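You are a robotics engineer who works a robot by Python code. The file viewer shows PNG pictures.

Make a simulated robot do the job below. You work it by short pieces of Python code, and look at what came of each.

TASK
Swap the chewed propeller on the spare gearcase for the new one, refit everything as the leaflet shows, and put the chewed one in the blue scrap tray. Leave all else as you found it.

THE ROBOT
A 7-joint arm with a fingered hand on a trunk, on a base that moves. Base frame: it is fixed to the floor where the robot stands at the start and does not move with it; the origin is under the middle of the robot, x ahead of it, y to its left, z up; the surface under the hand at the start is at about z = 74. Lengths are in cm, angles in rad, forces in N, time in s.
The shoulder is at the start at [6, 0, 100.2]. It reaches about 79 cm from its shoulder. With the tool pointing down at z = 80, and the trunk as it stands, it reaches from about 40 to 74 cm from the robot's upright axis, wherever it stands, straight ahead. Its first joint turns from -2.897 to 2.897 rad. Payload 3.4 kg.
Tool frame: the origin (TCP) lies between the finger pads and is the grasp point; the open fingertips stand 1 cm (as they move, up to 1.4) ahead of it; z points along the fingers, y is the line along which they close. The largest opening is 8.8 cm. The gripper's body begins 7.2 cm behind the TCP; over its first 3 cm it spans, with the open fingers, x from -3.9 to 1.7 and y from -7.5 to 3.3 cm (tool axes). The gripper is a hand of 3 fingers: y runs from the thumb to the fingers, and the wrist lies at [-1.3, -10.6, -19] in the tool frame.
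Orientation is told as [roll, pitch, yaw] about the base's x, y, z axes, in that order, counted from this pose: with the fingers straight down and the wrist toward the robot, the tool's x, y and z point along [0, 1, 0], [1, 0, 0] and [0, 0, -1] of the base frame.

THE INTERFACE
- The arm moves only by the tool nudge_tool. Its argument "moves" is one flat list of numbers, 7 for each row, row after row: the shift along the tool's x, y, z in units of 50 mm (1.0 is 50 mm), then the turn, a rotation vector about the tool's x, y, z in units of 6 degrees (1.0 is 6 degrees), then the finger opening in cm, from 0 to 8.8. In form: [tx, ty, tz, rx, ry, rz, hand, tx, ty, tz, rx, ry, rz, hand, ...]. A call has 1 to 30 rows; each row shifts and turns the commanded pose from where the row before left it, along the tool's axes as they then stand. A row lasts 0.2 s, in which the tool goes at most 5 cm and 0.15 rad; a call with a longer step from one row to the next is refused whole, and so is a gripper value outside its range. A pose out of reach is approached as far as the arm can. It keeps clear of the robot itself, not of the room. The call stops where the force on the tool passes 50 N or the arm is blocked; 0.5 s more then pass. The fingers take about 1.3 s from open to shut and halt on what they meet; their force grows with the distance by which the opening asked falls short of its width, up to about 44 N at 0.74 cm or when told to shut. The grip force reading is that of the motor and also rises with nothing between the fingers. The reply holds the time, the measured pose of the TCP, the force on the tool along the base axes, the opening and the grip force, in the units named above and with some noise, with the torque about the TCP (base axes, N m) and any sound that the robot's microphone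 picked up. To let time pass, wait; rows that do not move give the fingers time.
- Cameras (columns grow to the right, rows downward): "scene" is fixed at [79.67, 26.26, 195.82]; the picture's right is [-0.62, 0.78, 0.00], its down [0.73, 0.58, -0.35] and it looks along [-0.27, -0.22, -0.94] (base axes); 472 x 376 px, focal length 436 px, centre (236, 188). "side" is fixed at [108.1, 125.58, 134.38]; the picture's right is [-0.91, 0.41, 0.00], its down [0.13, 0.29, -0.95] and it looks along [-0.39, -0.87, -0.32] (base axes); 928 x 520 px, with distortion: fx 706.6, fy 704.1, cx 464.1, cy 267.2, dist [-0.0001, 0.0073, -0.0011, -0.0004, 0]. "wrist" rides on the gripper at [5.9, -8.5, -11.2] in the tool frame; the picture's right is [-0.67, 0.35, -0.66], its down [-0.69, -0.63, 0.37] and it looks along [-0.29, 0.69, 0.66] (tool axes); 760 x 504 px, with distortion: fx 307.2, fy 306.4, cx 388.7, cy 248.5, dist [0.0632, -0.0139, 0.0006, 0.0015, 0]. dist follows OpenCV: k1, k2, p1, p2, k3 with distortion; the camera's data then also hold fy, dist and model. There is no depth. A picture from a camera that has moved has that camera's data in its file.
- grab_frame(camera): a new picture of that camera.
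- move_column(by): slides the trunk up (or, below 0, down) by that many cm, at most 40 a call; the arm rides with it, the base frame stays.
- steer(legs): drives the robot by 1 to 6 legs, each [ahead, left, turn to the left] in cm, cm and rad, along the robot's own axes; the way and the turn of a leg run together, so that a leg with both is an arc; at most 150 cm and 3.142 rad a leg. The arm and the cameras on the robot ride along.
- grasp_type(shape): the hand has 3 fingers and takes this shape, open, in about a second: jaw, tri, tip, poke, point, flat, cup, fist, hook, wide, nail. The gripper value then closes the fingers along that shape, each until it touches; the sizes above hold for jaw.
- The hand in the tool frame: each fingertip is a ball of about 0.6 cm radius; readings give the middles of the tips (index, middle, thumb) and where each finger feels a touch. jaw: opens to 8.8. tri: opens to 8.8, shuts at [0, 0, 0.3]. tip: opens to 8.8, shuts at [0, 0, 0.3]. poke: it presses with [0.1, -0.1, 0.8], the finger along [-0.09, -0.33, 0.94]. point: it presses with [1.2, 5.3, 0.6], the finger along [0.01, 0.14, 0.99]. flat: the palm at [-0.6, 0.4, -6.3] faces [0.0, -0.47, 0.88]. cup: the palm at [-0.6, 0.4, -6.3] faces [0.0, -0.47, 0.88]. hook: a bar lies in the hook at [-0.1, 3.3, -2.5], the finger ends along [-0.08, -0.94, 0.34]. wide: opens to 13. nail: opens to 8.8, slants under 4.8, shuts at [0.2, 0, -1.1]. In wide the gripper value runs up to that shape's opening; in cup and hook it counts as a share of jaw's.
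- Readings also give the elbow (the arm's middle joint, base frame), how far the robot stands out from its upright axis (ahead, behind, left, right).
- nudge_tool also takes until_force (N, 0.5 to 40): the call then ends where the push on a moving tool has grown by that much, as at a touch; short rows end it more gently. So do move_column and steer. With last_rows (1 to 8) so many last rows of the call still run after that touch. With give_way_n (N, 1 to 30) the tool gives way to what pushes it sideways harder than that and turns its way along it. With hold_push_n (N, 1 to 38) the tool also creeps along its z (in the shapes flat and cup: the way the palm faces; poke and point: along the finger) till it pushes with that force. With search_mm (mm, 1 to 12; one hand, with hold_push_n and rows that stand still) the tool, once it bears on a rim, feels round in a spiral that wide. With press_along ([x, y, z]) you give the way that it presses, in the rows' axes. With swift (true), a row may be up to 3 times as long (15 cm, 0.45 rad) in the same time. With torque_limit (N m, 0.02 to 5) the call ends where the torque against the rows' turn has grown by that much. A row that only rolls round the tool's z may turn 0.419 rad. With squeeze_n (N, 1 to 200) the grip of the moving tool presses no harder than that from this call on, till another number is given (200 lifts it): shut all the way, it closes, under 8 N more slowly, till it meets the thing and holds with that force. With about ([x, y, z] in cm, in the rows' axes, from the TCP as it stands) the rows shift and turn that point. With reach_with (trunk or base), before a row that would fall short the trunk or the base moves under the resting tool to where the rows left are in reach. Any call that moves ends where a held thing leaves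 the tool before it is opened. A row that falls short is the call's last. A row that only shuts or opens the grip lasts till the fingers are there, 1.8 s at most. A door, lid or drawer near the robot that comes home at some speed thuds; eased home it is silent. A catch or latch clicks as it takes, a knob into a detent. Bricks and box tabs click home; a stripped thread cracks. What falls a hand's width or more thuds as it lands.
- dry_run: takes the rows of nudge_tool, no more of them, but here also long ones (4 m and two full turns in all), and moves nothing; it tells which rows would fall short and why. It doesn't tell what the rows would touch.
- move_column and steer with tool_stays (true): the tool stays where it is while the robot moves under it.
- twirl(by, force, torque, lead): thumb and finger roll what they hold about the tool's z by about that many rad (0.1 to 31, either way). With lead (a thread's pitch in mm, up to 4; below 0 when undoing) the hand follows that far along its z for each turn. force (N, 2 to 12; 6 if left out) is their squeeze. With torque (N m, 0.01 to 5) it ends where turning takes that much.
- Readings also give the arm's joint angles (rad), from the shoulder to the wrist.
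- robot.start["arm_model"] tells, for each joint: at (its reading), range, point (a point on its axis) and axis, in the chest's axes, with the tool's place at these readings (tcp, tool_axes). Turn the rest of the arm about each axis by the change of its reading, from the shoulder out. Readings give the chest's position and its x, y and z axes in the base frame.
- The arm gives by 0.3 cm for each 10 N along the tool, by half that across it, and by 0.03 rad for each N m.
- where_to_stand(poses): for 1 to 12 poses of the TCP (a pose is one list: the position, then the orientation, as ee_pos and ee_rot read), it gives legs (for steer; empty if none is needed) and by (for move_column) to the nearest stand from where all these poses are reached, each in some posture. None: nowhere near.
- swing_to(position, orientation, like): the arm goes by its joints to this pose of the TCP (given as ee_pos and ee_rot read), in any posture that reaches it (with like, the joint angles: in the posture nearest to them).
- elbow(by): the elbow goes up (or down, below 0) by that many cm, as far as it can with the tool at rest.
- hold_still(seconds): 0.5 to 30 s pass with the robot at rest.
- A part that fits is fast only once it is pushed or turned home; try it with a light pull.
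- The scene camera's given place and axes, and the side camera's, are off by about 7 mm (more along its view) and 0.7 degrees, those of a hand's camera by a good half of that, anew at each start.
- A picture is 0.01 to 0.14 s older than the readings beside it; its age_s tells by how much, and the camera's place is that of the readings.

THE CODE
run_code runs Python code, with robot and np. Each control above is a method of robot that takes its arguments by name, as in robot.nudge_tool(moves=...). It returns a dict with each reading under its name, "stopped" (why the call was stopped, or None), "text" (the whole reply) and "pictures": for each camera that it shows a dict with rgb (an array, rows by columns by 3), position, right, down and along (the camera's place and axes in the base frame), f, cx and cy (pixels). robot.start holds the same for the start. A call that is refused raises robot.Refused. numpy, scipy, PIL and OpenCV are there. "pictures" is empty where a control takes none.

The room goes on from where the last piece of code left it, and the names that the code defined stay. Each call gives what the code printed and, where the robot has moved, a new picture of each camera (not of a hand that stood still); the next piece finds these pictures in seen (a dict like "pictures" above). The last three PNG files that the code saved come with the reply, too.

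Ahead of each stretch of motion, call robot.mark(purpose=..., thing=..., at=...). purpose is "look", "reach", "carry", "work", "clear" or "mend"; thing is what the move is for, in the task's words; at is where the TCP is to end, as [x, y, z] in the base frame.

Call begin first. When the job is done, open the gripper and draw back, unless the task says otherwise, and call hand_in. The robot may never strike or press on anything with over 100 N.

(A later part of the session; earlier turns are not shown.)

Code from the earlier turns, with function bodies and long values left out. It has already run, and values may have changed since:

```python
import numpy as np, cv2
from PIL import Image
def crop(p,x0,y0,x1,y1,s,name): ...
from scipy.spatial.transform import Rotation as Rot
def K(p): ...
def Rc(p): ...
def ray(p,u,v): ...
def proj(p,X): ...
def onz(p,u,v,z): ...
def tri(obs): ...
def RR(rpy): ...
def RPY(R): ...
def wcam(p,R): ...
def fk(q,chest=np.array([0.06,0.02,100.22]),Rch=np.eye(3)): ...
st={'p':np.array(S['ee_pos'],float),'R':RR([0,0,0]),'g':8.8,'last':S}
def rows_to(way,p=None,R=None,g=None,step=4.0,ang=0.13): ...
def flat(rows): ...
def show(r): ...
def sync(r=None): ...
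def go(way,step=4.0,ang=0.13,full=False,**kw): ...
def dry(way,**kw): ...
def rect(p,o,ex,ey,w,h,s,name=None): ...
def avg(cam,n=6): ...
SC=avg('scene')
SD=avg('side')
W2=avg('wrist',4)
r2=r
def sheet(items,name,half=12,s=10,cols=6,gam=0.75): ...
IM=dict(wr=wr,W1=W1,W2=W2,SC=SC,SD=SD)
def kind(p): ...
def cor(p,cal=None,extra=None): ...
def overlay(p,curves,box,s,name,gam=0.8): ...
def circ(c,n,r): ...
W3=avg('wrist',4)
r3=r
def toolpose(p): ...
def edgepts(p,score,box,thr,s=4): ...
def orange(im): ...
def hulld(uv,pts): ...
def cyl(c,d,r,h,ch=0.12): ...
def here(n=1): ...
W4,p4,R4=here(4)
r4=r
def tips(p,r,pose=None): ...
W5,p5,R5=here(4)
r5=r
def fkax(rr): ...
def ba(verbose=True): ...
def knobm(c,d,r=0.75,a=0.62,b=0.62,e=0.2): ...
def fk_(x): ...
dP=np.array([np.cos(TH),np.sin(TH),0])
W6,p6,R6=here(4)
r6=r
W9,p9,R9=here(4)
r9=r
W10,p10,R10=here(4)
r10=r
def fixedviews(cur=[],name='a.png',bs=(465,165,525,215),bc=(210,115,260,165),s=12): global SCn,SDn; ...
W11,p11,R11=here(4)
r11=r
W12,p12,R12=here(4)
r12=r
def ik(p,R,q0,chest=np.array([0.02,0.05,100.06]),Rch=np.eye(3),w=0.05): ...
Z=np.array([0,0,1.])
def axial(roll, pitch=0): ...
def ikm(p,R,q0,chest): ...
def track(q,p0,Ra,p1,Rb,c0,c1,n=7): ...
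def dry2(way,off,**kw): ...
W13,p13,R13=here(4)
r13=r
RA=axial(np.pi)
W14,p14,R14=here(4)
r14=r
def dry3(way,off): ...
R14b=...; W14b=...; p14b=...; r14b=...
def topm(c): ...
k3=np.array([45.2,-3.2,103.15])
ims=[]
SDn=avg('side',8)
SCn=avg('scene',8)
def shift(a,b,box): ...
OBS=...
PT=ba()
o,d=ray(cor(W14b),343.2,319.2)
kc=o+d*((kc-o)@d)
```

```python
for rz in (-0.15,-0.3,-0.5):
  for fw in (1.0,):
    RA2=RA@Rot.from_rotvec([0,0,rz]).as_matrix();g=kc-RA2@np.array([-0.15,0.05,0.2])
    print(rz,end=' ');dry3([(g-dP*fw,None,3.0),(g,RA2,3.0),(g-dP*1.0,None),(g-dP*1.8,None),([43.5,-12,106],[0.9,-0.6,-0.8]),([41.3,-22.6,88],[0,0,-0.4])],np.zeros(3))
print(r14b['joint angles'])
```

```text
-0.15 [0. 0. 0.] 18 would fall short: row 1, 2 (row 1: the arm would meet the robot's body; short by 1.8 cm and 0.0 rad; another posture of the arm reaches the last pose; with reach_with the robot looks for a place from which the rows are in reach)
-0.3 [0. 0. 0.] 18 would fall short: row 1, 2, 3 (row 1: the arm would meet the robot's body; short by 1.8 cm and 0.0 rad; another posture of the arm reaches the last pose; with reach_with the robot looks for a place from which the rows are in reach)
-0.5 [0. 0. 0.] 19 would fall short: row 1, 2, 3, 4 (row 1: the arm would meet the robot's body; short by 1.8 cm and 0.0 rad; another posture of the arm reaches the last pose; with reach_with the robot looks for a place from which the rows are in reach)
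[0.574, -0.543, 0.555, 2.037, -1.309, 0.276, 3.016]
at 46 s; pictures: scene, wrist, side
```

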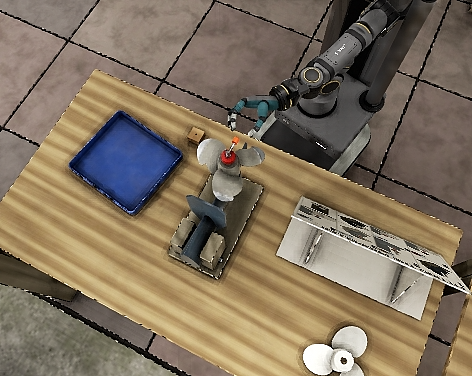

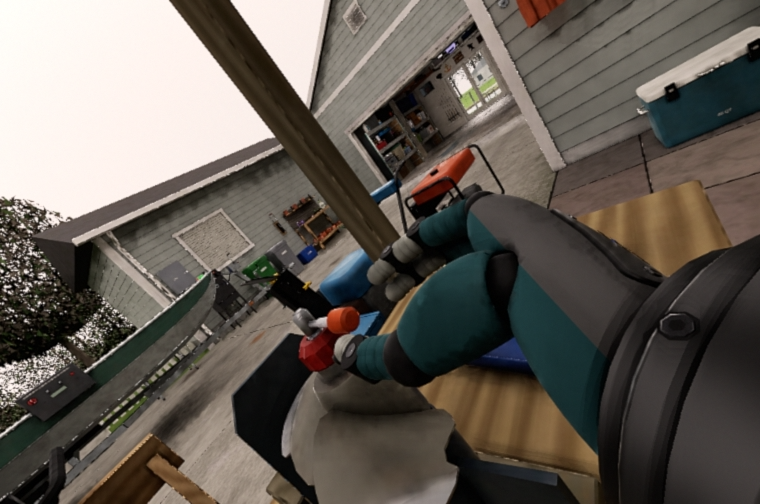

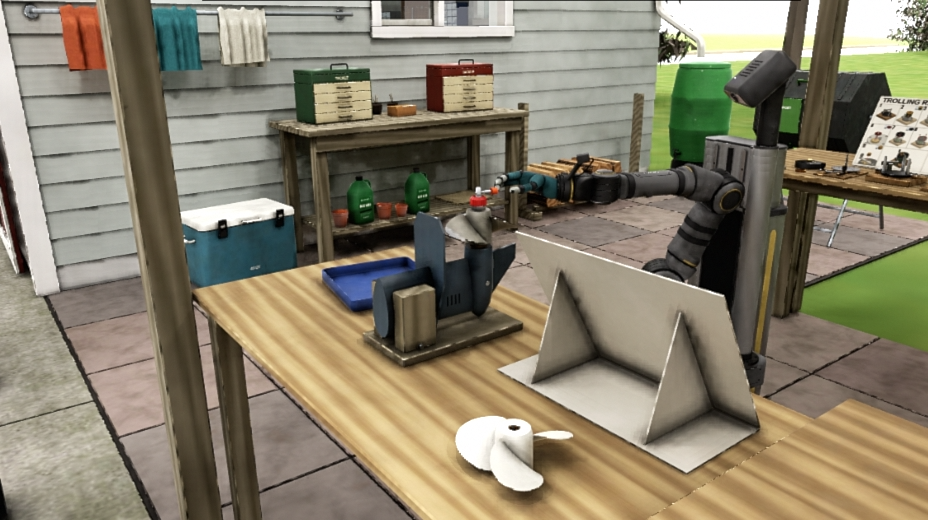

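```python
import re
def dr(rows):
    t=robot.dry_run(moves=flat(rows))['text'].split('\n')[0];return re.sub(r'; another.*','',t)
for nm,row in dict(zero=[0,0,0,0,0,0],fw=[0,0,.1,0,0,0],fw2=[0,0,.6,0,0,0],up=[.1,0,0,0,0,0],dn=[-.1,0,0,0,0,0],rt=[0,.1,0,0,0,0],lf=[0,-.1,0,0,0,0],rxp=[0,0,0,.4,0,0],rxm=[0,0,0,-.4,0,0],ryp=[0,0,0,0,.4,0],rym=[0,0,0,0,-.4,0],rzm=[0,0,0,0,0,-.5],rzp=[0,0,0,0,0,.5]).items():
    print(nm,dr([row+[3.3]]*4))
```

```text
zero every row is in reach
fw would fall short: row 1, 2, 3, 4 (row 1: the arm would meet the robot's body; short by 0.3 cm and 0.0 rad
fw2 would fall short: row 1, 2, 3, 4 (row 1: the arm would meet the robot's body; short by 2.9 cm and 0.0 rad
up every row is in reach
dn would fall short: row 1, 2, 3, 4 (row 1: the arm would meet the robot's body; short by 0.5 cm and 0.0 rad
rt every row is in reach
lf every row is in reach
rxp every row is in reach
rxm every row is in reach
ryp every row is in reach
rym every row is in reach
rzm would fall short: row 1, 2, 3, 4 (row 1: the arm would meet the robot's body; short by 0.0 cm and 0.052 rad
rzp every row is in reach
at 46 s; pictures: scene, wrist, side
```

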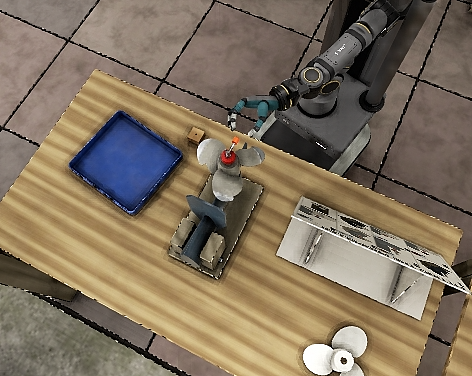

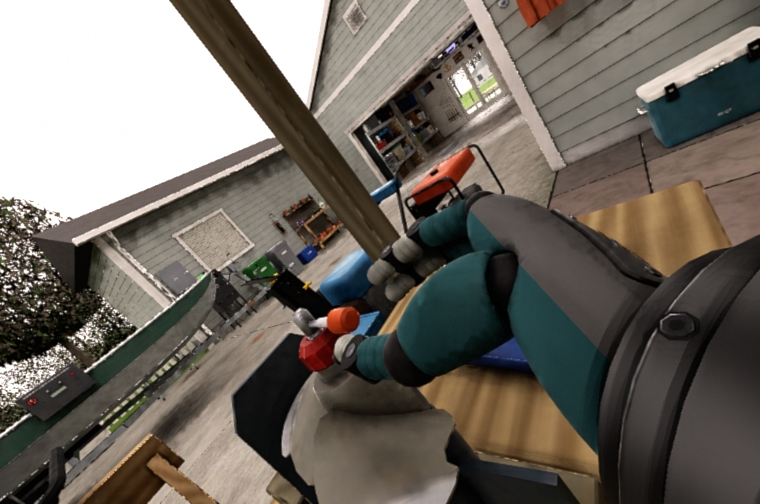

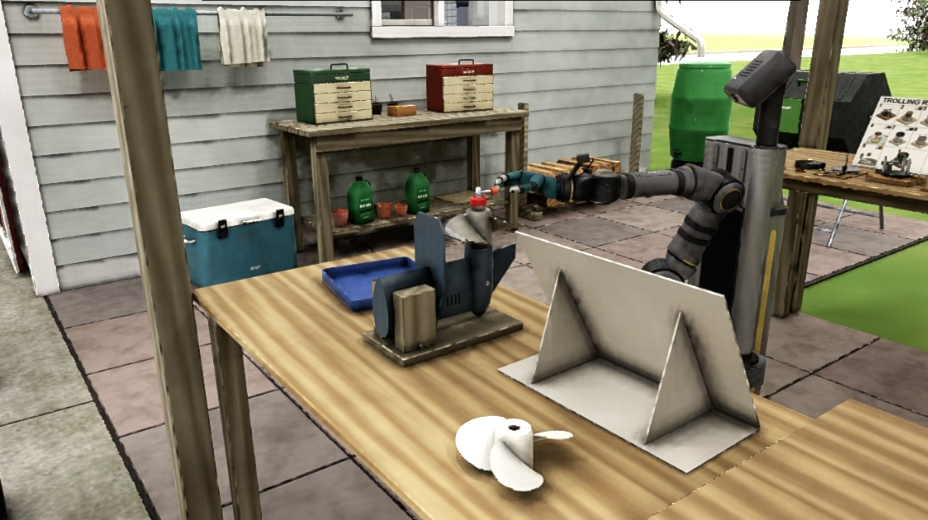

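```python
for rz in (0.0,0.2,0.4,0.7):
    RA2=RA@Rot.from_rotvec([0,0,rz]).as_matrix();g=kc-RA2@np.array([-0.15,0.05,0.2])
    way=[(g-dP*2.6+Z*.2,RA2,3.0),(g,None,3.0,1.0),(g-dP*1.0,None),(g-dP*2.0,None)]
    rows,p_,R_,_=rows_to(way);print(rz,len(rows),dr(rows))
    for mid in (([43,-14,106],[0.7,0,-1.0]),([43,-14,106],[0.9,-0.6,-0.8])):
        rows2=rows_to([mid,([41.3,-22.6,90],[0,0,-0.4])],p=p_,R=R_,step=4.9,ang=0.145)[0];print('   ',len(rows+rows2),dr((rows+rows2)[:30]))
    q,mx,mg,L_=track(np.array(r14b['joint angles']),p14b,R14b,g,RA2,np.array(r14b['chest position']),np.array(r14b['chest position']),4);print('   ',q.round(2),mx)
```

```text
0.0 7 would fall short: row 1, 2, 3, 4, 5 (row 1: the arm would meet the robot's body; short by 0.1 cm and 0.07 rad
    21 would fall short: row 1, 2, 3, 4, 5 (row 1: the arm would meet the robot's body; short by 0.1 cm and 0.07 rad
    22 would fall short: row 1, 2, 3, 4, 5 (row 1: the arm would meet the robot's body; short by 0.1 cm and 0.07 rad
    [ 1.17 -0.73  0.93  1.93 -0.32  0.16  2.45] 0.007168254448839198
0.2 8 every row is in reach
    22 every row is in reach
    24 every row is in reach
    [ 1.06 -0.61  0.89  1.86 -0.3   0.32  2.49] 0.0058323900871964955
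0.4 10 every row is in reach
    25 every row is in reach
    27 every row is in reach
    [ 0.95 -0.51  0.84  1.79 -0.25  0.46  2.54] 0.0043938789547304825
0.7 12 every row is in reach
    28 every row is in reach
    31 every row is in reach
    [ 0.8  -0.39  0.74  1.67 -0.15  0.64  2.6 ] 0.002463569952666724
at 46 s; pictures: scene, wrist, side
```

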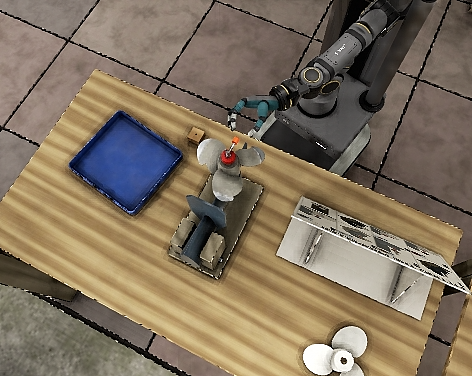

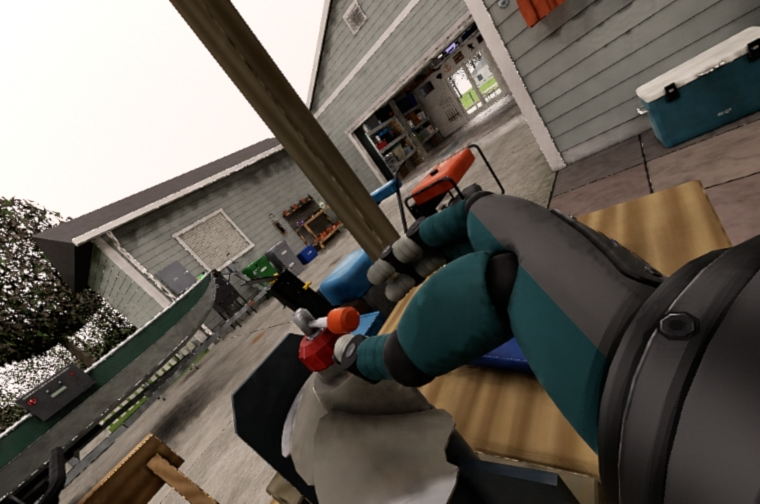

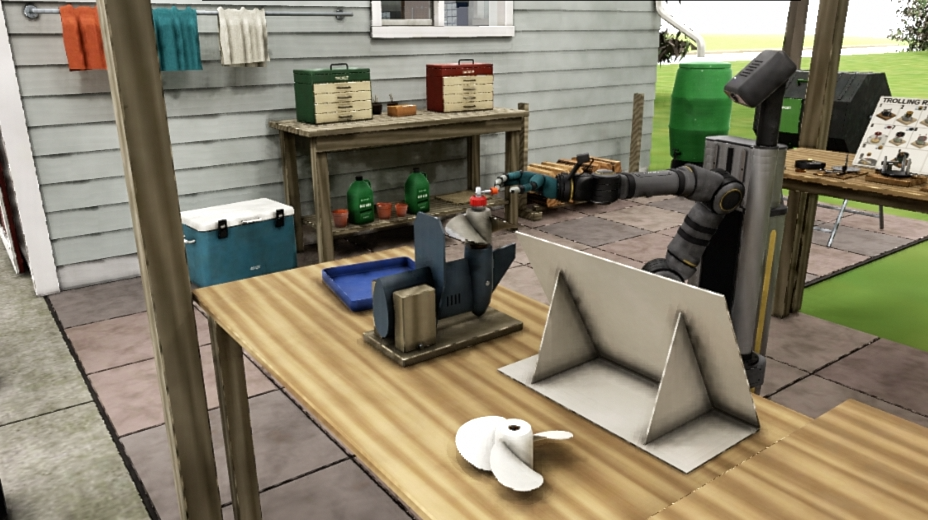

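```python
RA2=RA@Rot.from_rotvec([0,0,0.45]).as_matrix();g=kc-RA2@np.array([-0.15,0.05,0.2])
robot.mark(purpose='reach',thing='cross pin',at=list(g))
r=go([(g-dP*2.4+Z*.1,RA2,3.0),(g,None,2.8,0.8)],full=True)
W16,p16,R16=here(4);r16=r;print(p16,Rot.from_matrix(RA2.T@R16).as_rotvec(),st['p'],'knob in tool',R16.T@(kc-p16))
c=cor(W16);overlay(c,tips(c,r16,(p16,R16))+knobm(kc,dP,0.727,.62,.62,.2)+[PT['top'][None]],(290,250,430,380),7,'b.png')
fixedviews()
```

```text
clock: 48.7
ee_pos: [44.95, -3.27, 103.41]
ee_rot: [1.57, 0.448, -1.36]
force: [0.3, 0.0, -0.3]
moment: [0.03, 0.03, 0.0]
grip_width: 2.84
grasp_force: 0.1
shape: jaw
fingertips: [[0.52, 2.01, 0.28], [-0.86, 2.04, 0.32], [0.03, -2.06, 0.27]]
joint angles: [0.36, -0.309, 0.49, 1.765, -0.815, 0.611, 2.946]
elbow: [-6.14, -1.67, 100.84]
joints allow a turn about the tool's z of: [2.094, -3.491]
trunk travel left (down, up): [-22.5, 36.5]
robot x, y, heading: [-7.93, -4.39, 0.003]
stands out: [54.5, 27.1, 27.9, 27.9]
chest position: [-8.0, -4.85, 75.15]
chest axes: [[1.0, 0.0, 0.0006], [0.0, 1.0, -0.0006], [-0.0006, 0.0006, 1.0]]
[ 44.921  -3.397 103.361] [-0.     0.002 -0.003] [ 44.874  -3.322 103.357] knob in tool [-0.19  -0.024  0.169]
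at 49 s; pictures: scene, wrist, side, b.png, a.png
```

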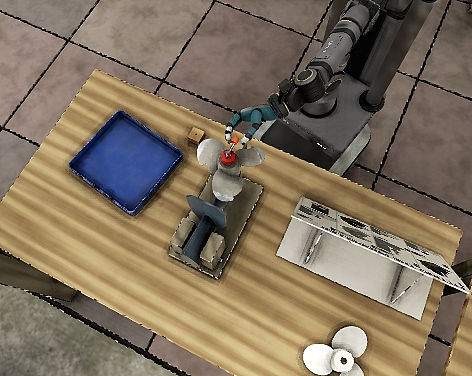

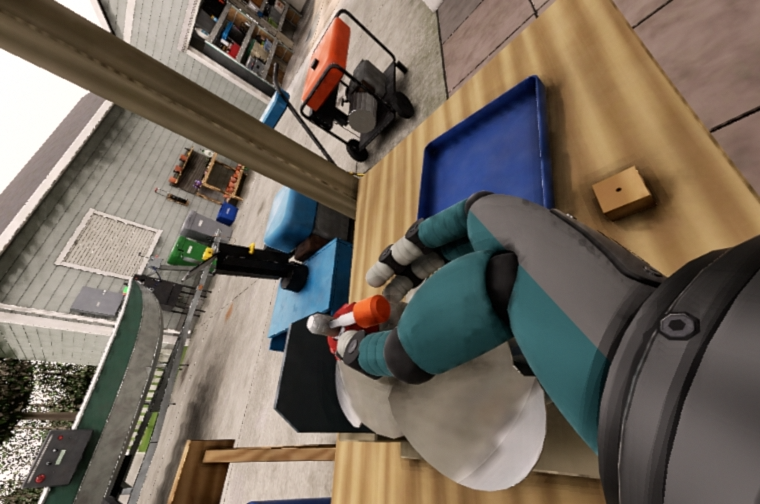

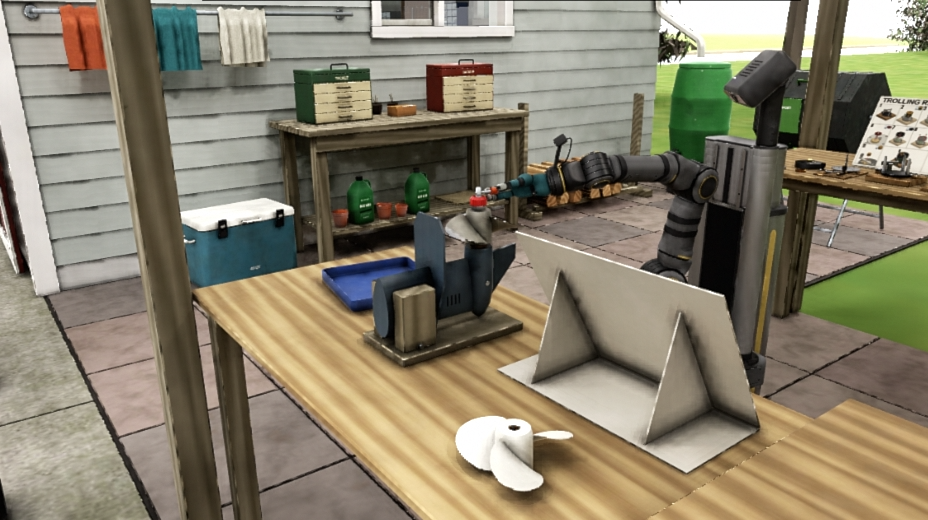

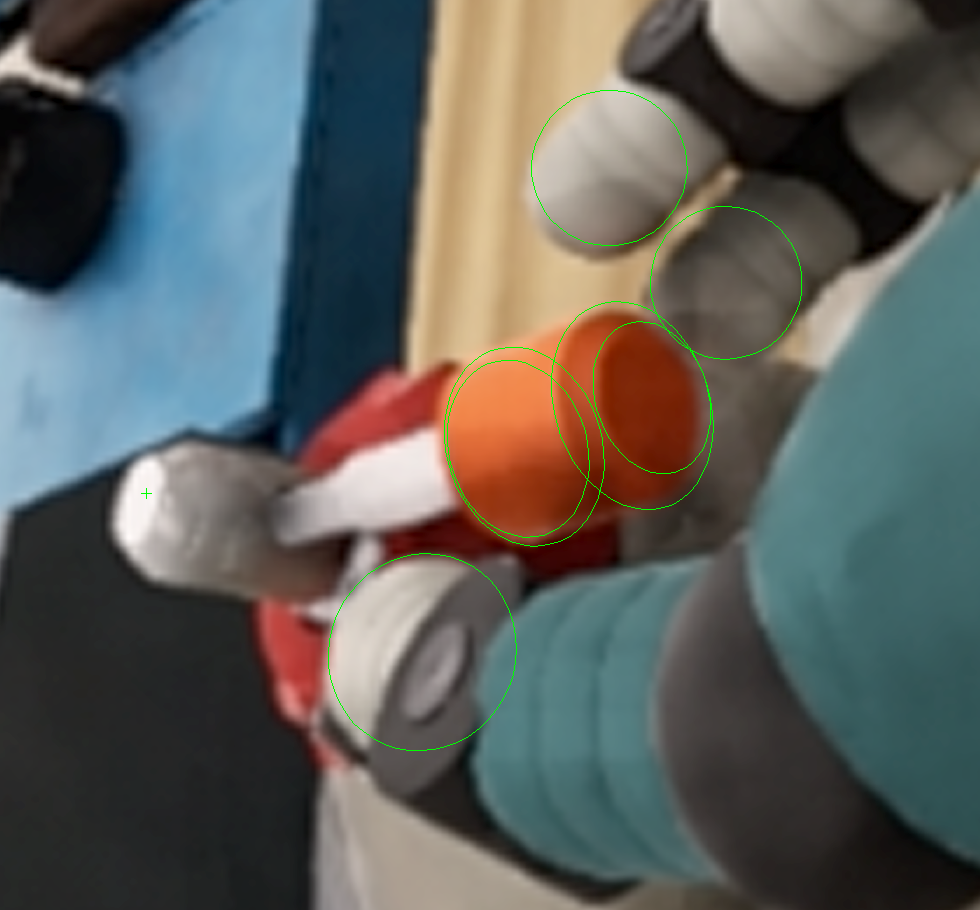

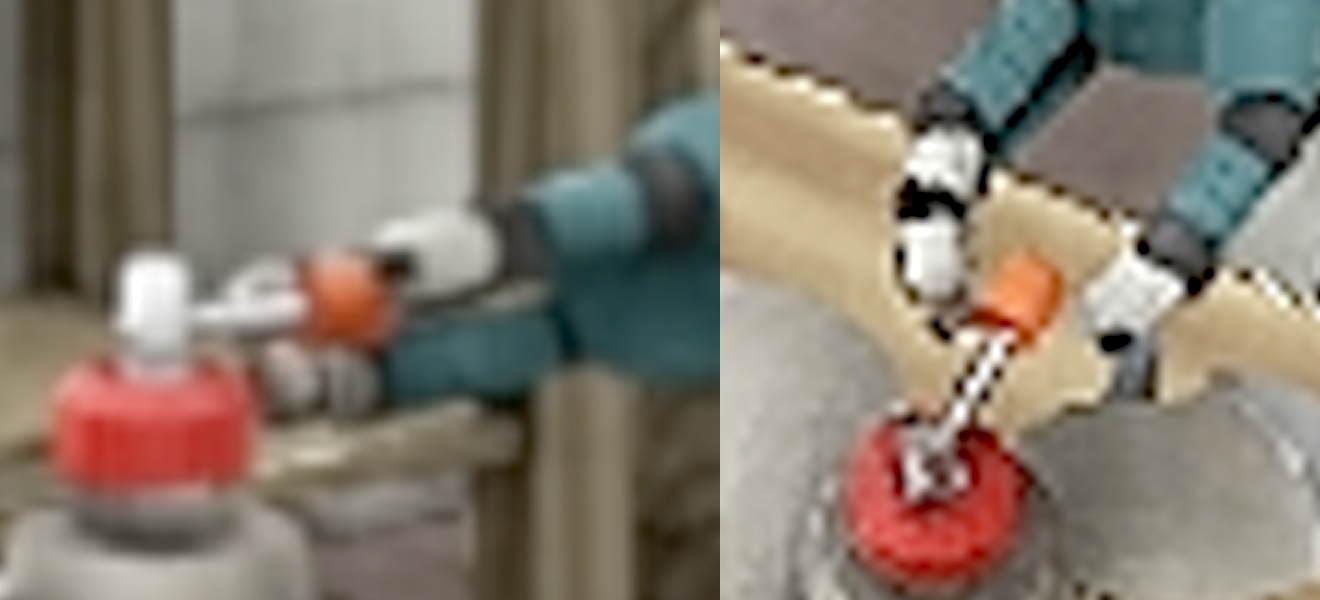

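```python
r=go([(None,None,0.0)],squeeze_n=12,full=True)
W17,p17,R17=here(4);r17=r;print(p17,'knob in tool',R17.T@(kc-p17))
c=cor(W17);overlay(c,tips(c,r17,(p17,R17))+knobm(kc,dP,0.727,.62,.62,.2)+[PT['top'][None]],(290,250,430,380),7,'b.png');
```

```text
clock: 50.3
ee_pos: [45.0, -3.25, 103.39]
ee_rot: [1.57, 0.448, -1.362]
force: [-0.3, 0.3, -0.4]
mean force: [0.03, -0.08, -0.12]
moment: [0.02, 0.03, -0.03]
grip_width: 0.77
grasp_force: 8.4
shape: jaw
fingertips: [[0.53, 0.81, 0.39], [-0.99, 0.83, 0.28], [0.17, -1.11, 0.19]]
touch: [[0.21, 0.59, 0.41], [-0.65, 0.54, 0.34], [0.05, -0.66, 0.19]]
joint angles: [0.361, -0.309, 0.492, 1.765, -0.817, 0.611, 2.95]
elbow: [-6.14, -1.67, 100.84]
joints allow a turn about the tool's z of: [2.094, -3.491]
trunk travel left (down, up): [-22.5, 36.5]
robot x, y, heading: [-7.93, -4.39, 0.003]
stands out: [54.3, 27.1, 27.9, 27.9]
chest position: [-7.99, -4.85, 75.15]
chest axes: [[1.0, 0.0, 0.0005], [0.0, 1.0, -0.0006], [-0.0005, 0.0006, 1.0]]
[ 44.97   -3.38  103.341] knob in tool [-0.169 -0.027  0.117]
at 50 s; pictures: scene, wrist, side, b.png
```

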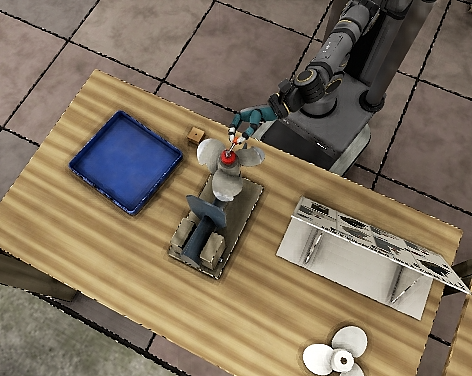

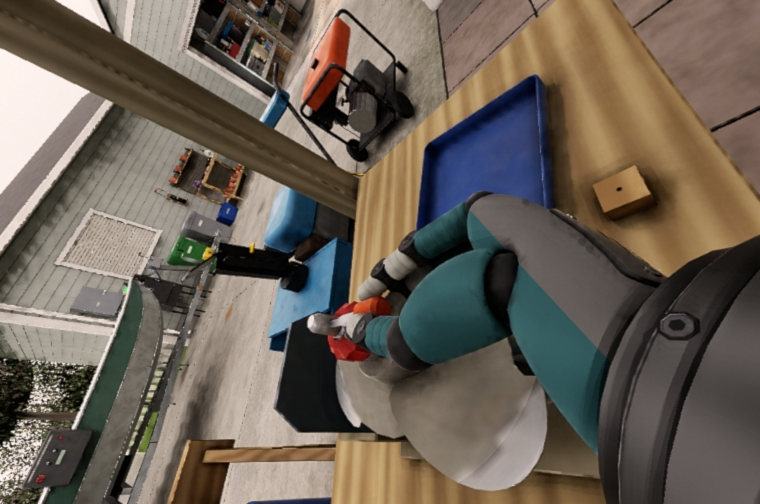

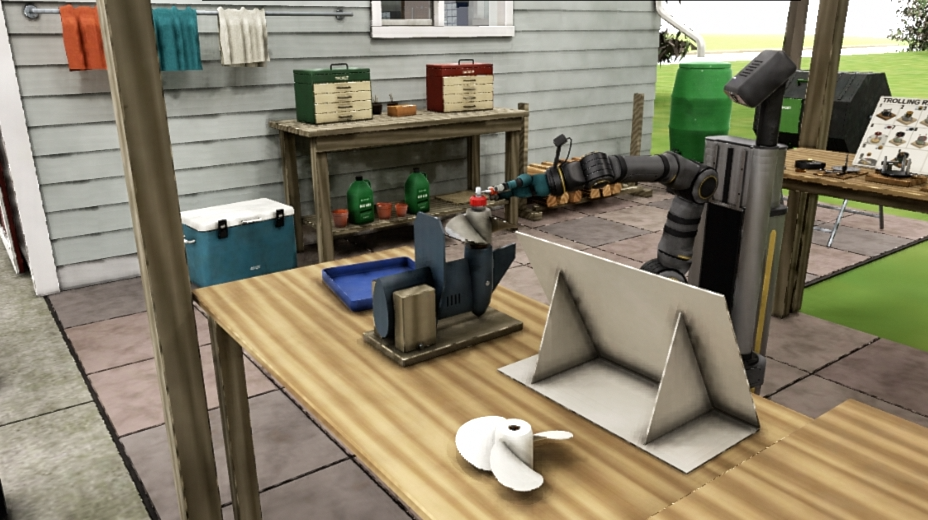

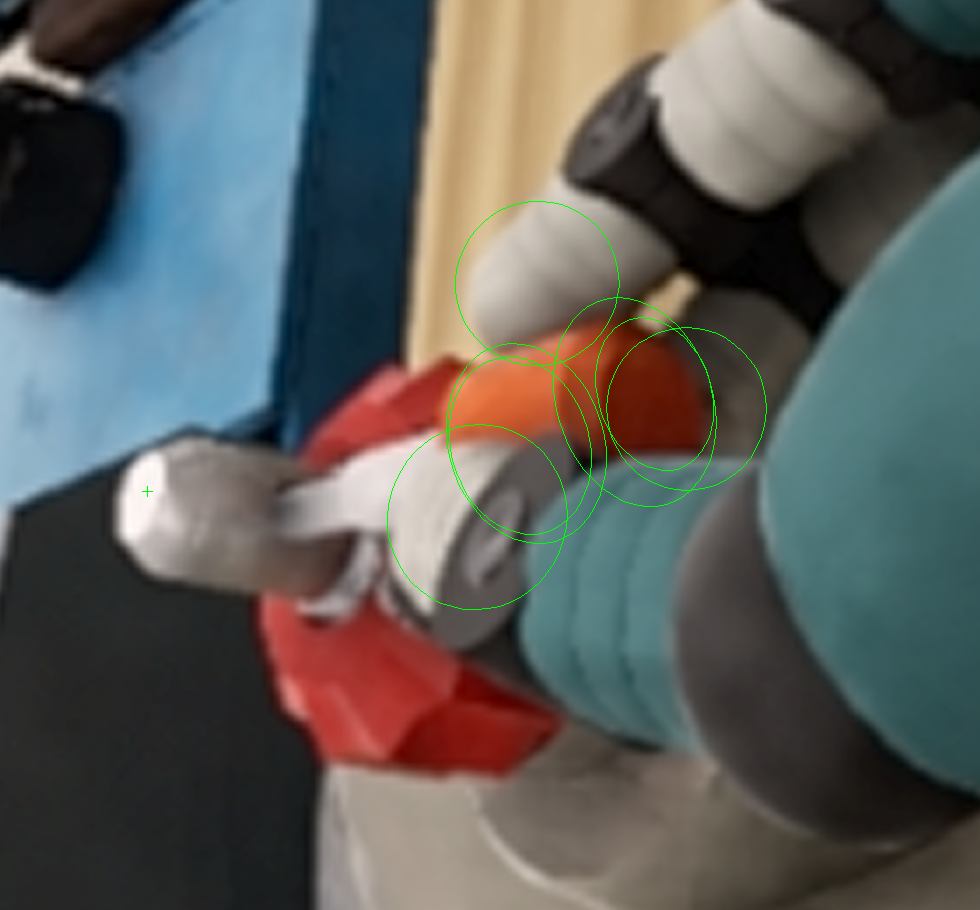

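```python
robot.mark(purpose='work',thing='cross pin',at=list(st['p']-dP*2))
r=go([(st['p']-dP*2.0,None,0.0,0.4)],until_force=7,full=True)
W18,p18,R18=here(4);r18=r;print(p18)
c=cor(W18);overlay(c,[PT['top'][None]],(280,260,420,380),8,'b.png');fixedviews()
```

```text
clock: 51.8
ee_pos: [42.93, -3.71, 103.28]
ee_rot: [1.572, 0.448, -1.36]
force: [0.5, 0.1, -0.8]
moment: [0.02, 0.0, 0.01]
grip_width: 0.68
grasp_force: 8.6
shape: jaw
fingertips: [[0.53, 0.81, 0.39], [-0.84, 0.62, 0.36], [-0.08, -1.14, 0.17]]
touch: [[0.29, 0.46, 0.29], [-0.55, 0.49, 0.32], [0.09, -0.76, 0.24]]
joint angles: [0.33, -0.386, 0.44, 1.827, -0.759, 0.597, 2.902]
elbow: [-7.8, -1.44, 100.36]
joints allow a turn about the tool's z of: [2.094, -0.175]
trunk travel left (down, up): [-22.5, 36.5]
robot x, y, heading: [-7.93, -4.39, 0.003]
stands out: [52.3, 27.1, 27.9, 27.9]
chest position: [-8.0, -4.85, 75.15]
chest axes: [[1.0, 0.0, 0.0007], [0.0, 1.0, -0.0007], [-0.0007, 0.0007, 1.0]]
heard: pop
[ 42.954  -3.814 103.405]
at 52 s; pictures: scene, wrist, side, b.png, a.png
```

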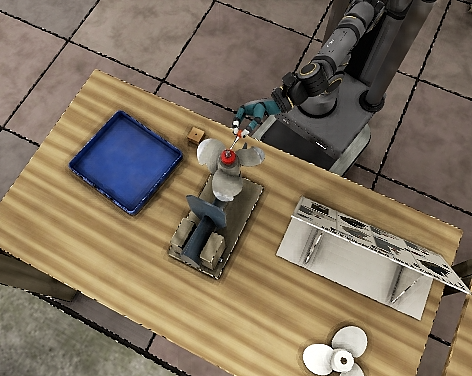

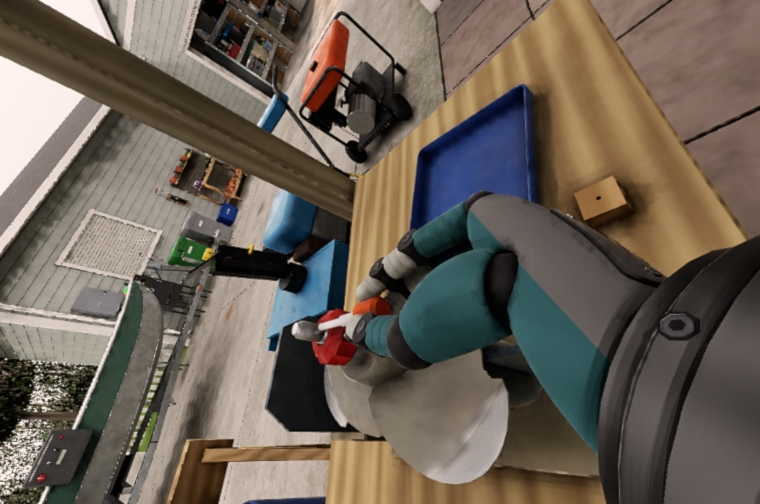

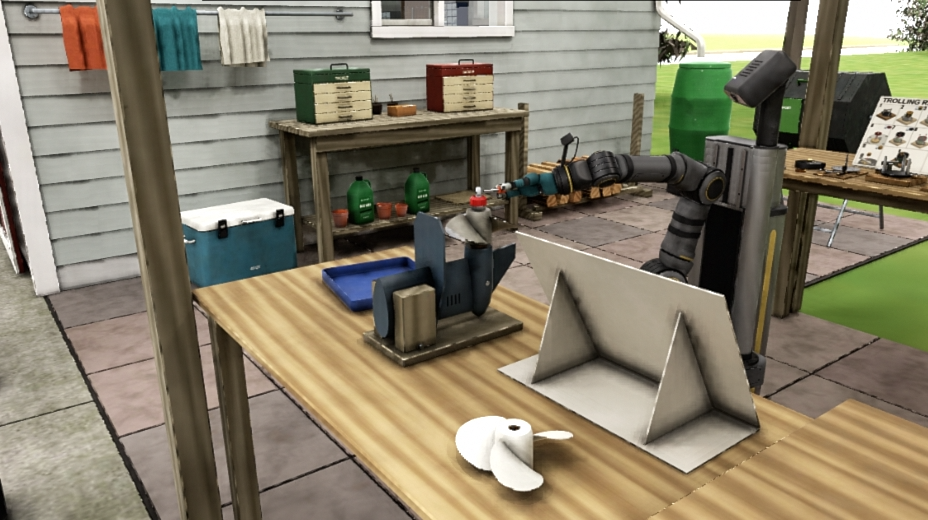

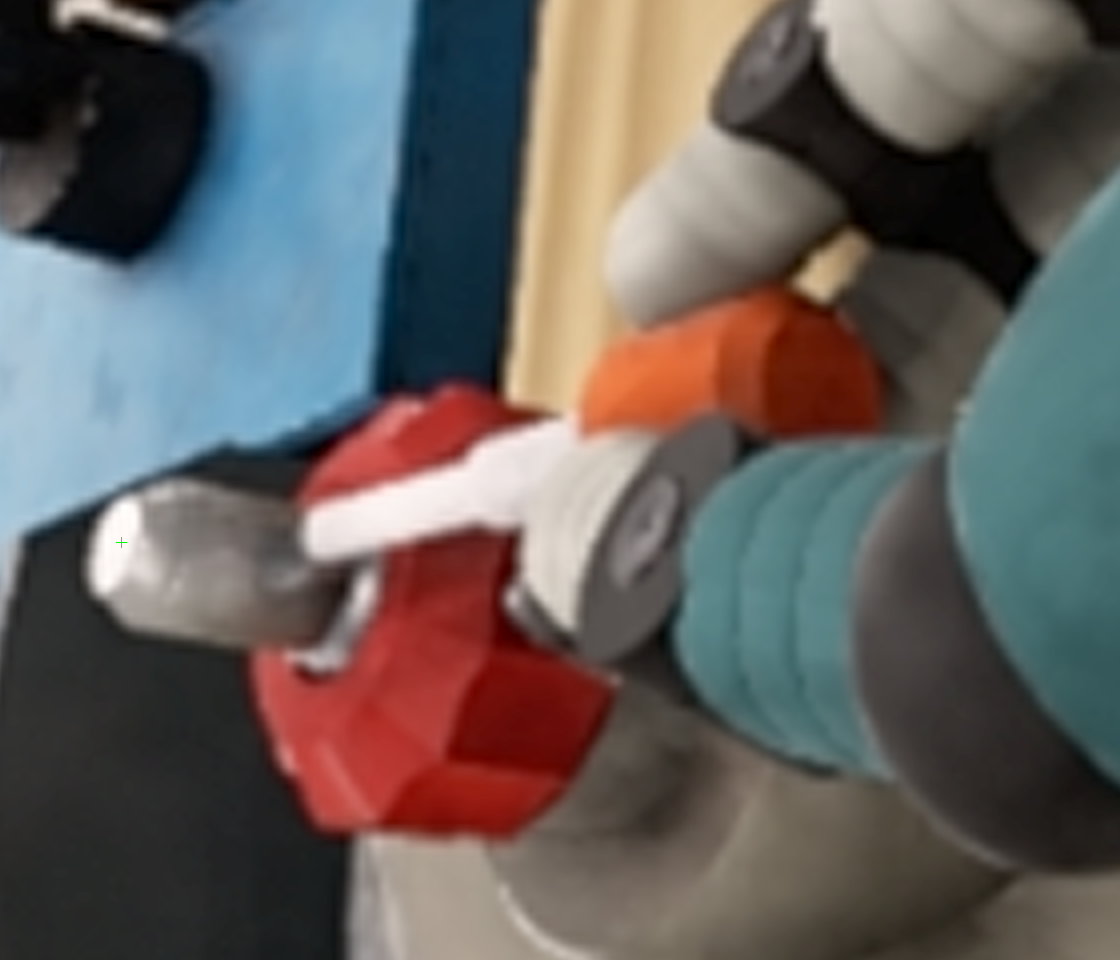

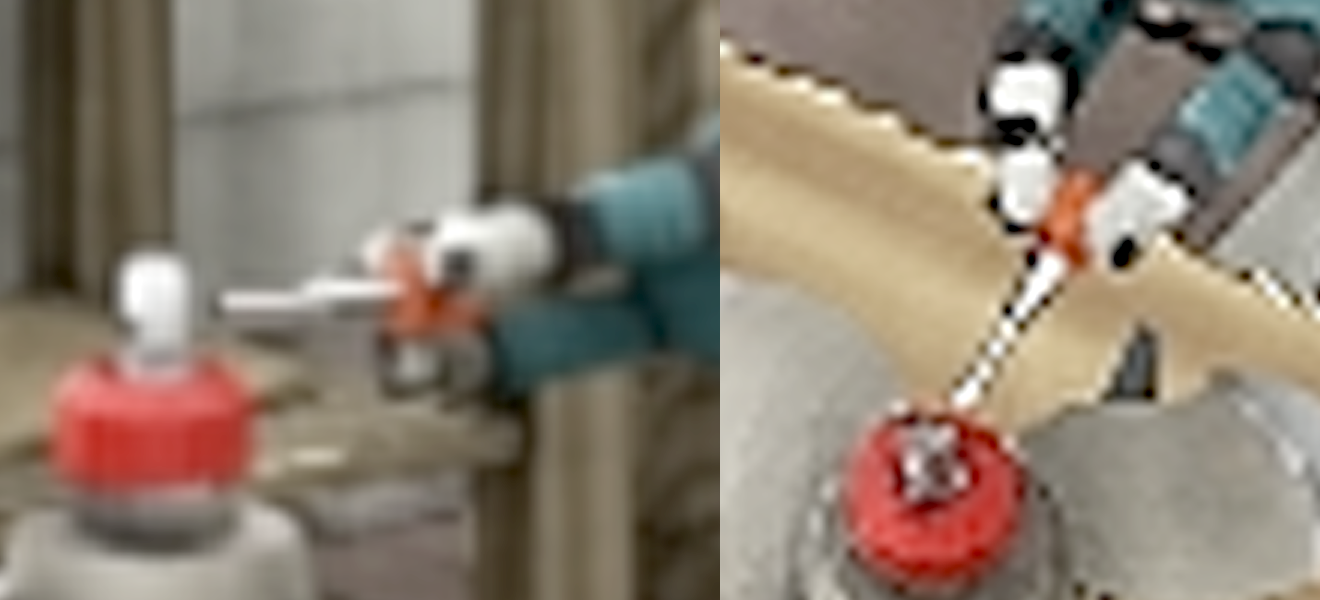

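```python
IM.update(W16=W16,W17=W17,W18=W18)
def darkspot(p,u,v,h=4):
    u=int(round(u));v=int(round(v));g=p['rgb'][v-h:v+h+1,u-h:u+h+1].astype(float).mean(2);w=np.clip(np.median(g)-g-4,0,None)
    ys,xs=np.mgrid[-h:h+1,-h:h+1];return u+(w*xs).sum()/w.sum(),v+(w*ys).sum()/w.sum()
bl={k:darkspot(IM[k],*uv) for k,uv in dict(W16=(618,187),W17=(619,188),W18=(597,198),wr=(232,391)).items()};print(bl)
OBS=[o for o in OBS if o[:2]!=('blk','wr')]+[('blk',k,*uv) for k,uv in bl.items()]+[('top','W16',310.2,321.8),('top','W18',294.6,328.3)]
PT=ba()
tip,e=tri([(cor(W18),318.75,326.6),(cor(SDn),483.5,190.2),(cor(SCn),229.75,148.75)]);print(tip,e)
o,d=ray(cor(W18),318.75,326.6);tip=o+d*((tip-o)@d);tipT=R18.T@(tip-p18);print('tip in tool',tipT)
RB=RR([0,0,-0.3]);pB=PT['blk']-RB@tipT;print(pB)
wayB=[([42.6,-8,105.5],RA2),([42.5,-17,103],[0.7,0.1,-0.9]),(pB+Z*8,RB),(pB+Z*1.8,RB)]
rows=rows_to(wayB,step=4,ang=0.14)[0];print(len(rows),dr(rows))
sheet([(k,IM[k],*uv) for k,uv in bl.items()],'a.png',half=30,s=5,cols=4)
```

```text
{'W16': (np.float64(618.1660097380014), np.float64(189.2511013215859)), 'W17': (np.float64(618.7013698630137), np.float64(188.7349315068493)), 'W18': (np.float64(597.931081823174), np.float64(197.6334431630972)), 'wr': (np.float64(232.39202898550724), np.float64(390.8344202898551))}
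{'w': array([ 0.412, -0.141, -0.22 ,  0.003, -0.003, -0.001]), 'SC': array([-0.051,  0.081, -0.812, -0.007, -0.014, -0.007]), 'SD': array([-0.091, -0.056, -0.339,  0.   , -0.008,  0.001])} [5.171 4.086 3.149]
rms 0.4615642622413807 [(('A', 'W2'), array([-2.5, -0.6])), (('C', 'SC'), array([ 1.4, -0.5])), (('D', 'W2'), array([1.2, 0.7]))]
rings [[-0.5, -0.1], [-0.2, -0.2], [0.3, -0.7], [-0.3, 0.3], [-0.0, -0.2], [0.1, 0.2], [-0.1, 0.2], [0.3, -0.1], [0.1, -0.4], [-0.1, 0.0], [-0.1, 0.4], [-0.3, 0.0], [-0.4, 0.3], [-0.2, 0.3], [-0.4, -0.3]]
{'A': [36.4, 13.9, 74.42], 'B': [50.92, 17.73, 100.33], 'C': [40.37, 58.12, 100.43], 'D': [25.93, 54.58, 74.38], 'E': [54.9, 18.78, 74.2], 'F': [41.41, 3.78, 75.55], 'G': [45.17, -11.64, 75.26], 'H': [39.42, -5.04, 87.41], 'I': [44.65, 59.37, 74.39], 'blk': [41.24, -22.7, 77.13], 'kc': [45.04, -3.29, 103.19], 'kf': [44.54, -3.52, 102.99], 'new': [66.66, 47.98, 80.91], 'top': [49.04, -2.51, 104.45]}
sd [0.025 0.039 0.049 0.002 0.001 0.001] wrist shift in tool [-0.116  0.08  -0.467]
[ 47.7   -2.83 103.56] [0.06, 0.1, 0.1]
tip in tool [ 0.165 -0.089  4.876]
[ 41.271 -22.884  82.005]
20 every row is in reach
at 52 s; pictures: scene, wrist, side, a.png
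```

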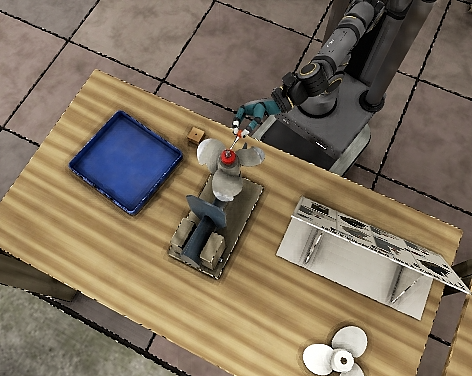

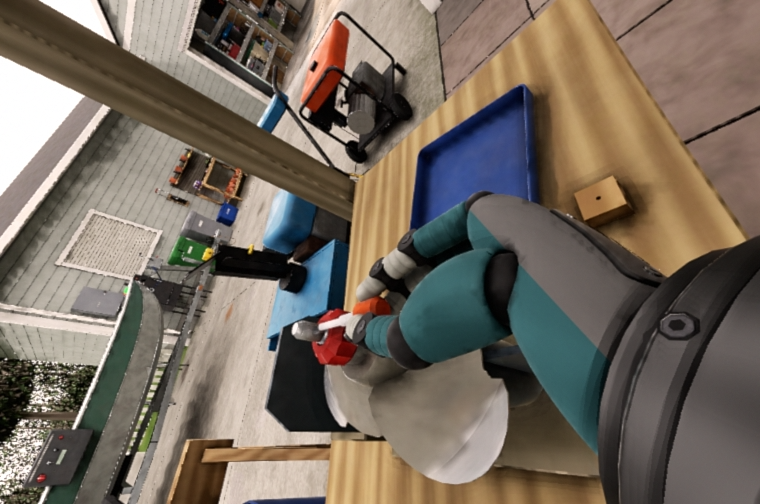

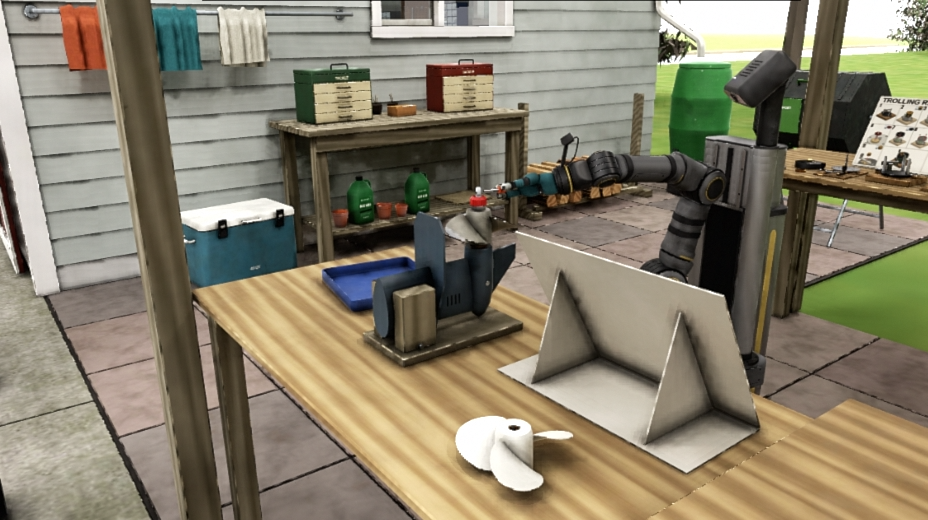

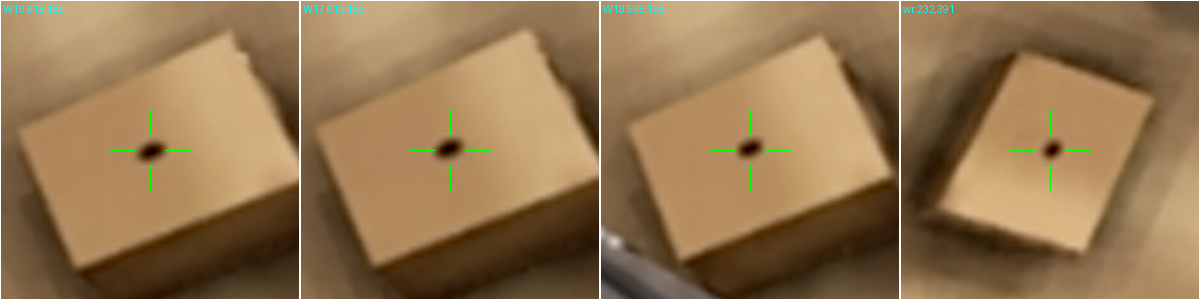

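```python
robot.mark(purpose='carry',thing='cross pin',at=list(pB-Z*2))
r=go(wayB,step=4,ang=0.14,full=True)
W19,p19,R19=here(4);r19=r;print(p19,RPY(R19),st['p'])
c=cor(W19);overlay(c,[PT['blk'][None],(p19+R19@tipT)[None]],(270,270,410,390),8,'b.png');fixedviews(bs=(480,240,540,290),bc=(170,105,230,155))
```

```text
clock: 56.5
ee_pos: [41.09, -22.81, 83.77]
ee_rot: [-0.006, 0.003, -0.301]
force: [0.4, 0.3, 1.0]
moment: [0.03, -0.02, 0.01]
grip_width: 0.78
grasp_force: 8.2
shape: jaw
fingertips: [[0.54, 0.7, 0.28], [-1.0, 0.77, 0.31], [-0.08, -1.14, 0.17]]
touch: [[0.28, 0.48, 0.25], [-0.71, 0.49, 0.23], [0.02, -0.75, 0.15]]
joint angles: [-0.11, 0.082, -0.595, 1.552, 0.182, 0.892, -0.237]
elbow: [3.07, -6.66, 100.88]
joints allow a turn about the tool's z of: [1.92, -1.571]
trunk travel left (down, up): [-22.5, 36.5]
robot x, y, heading: [-7.93, -4.39, 0.003]
stands out: [53.0, 27.1, 27.9, 27.9]
chest position: [-7.98, -4.87, 75.15]
chest axes: [[1.0, 0.0, 0.0004], [0.0, 1.0, -0.0003], [-0.0004, 0.0003, 1.0]]
[ 41.268 -22.943  83.759] [-0.007  0.004 -0.303] [ 41.271 -22.884  83.805]
at 56 s; pictures: scene, wrist, side, b.png, a.png
```

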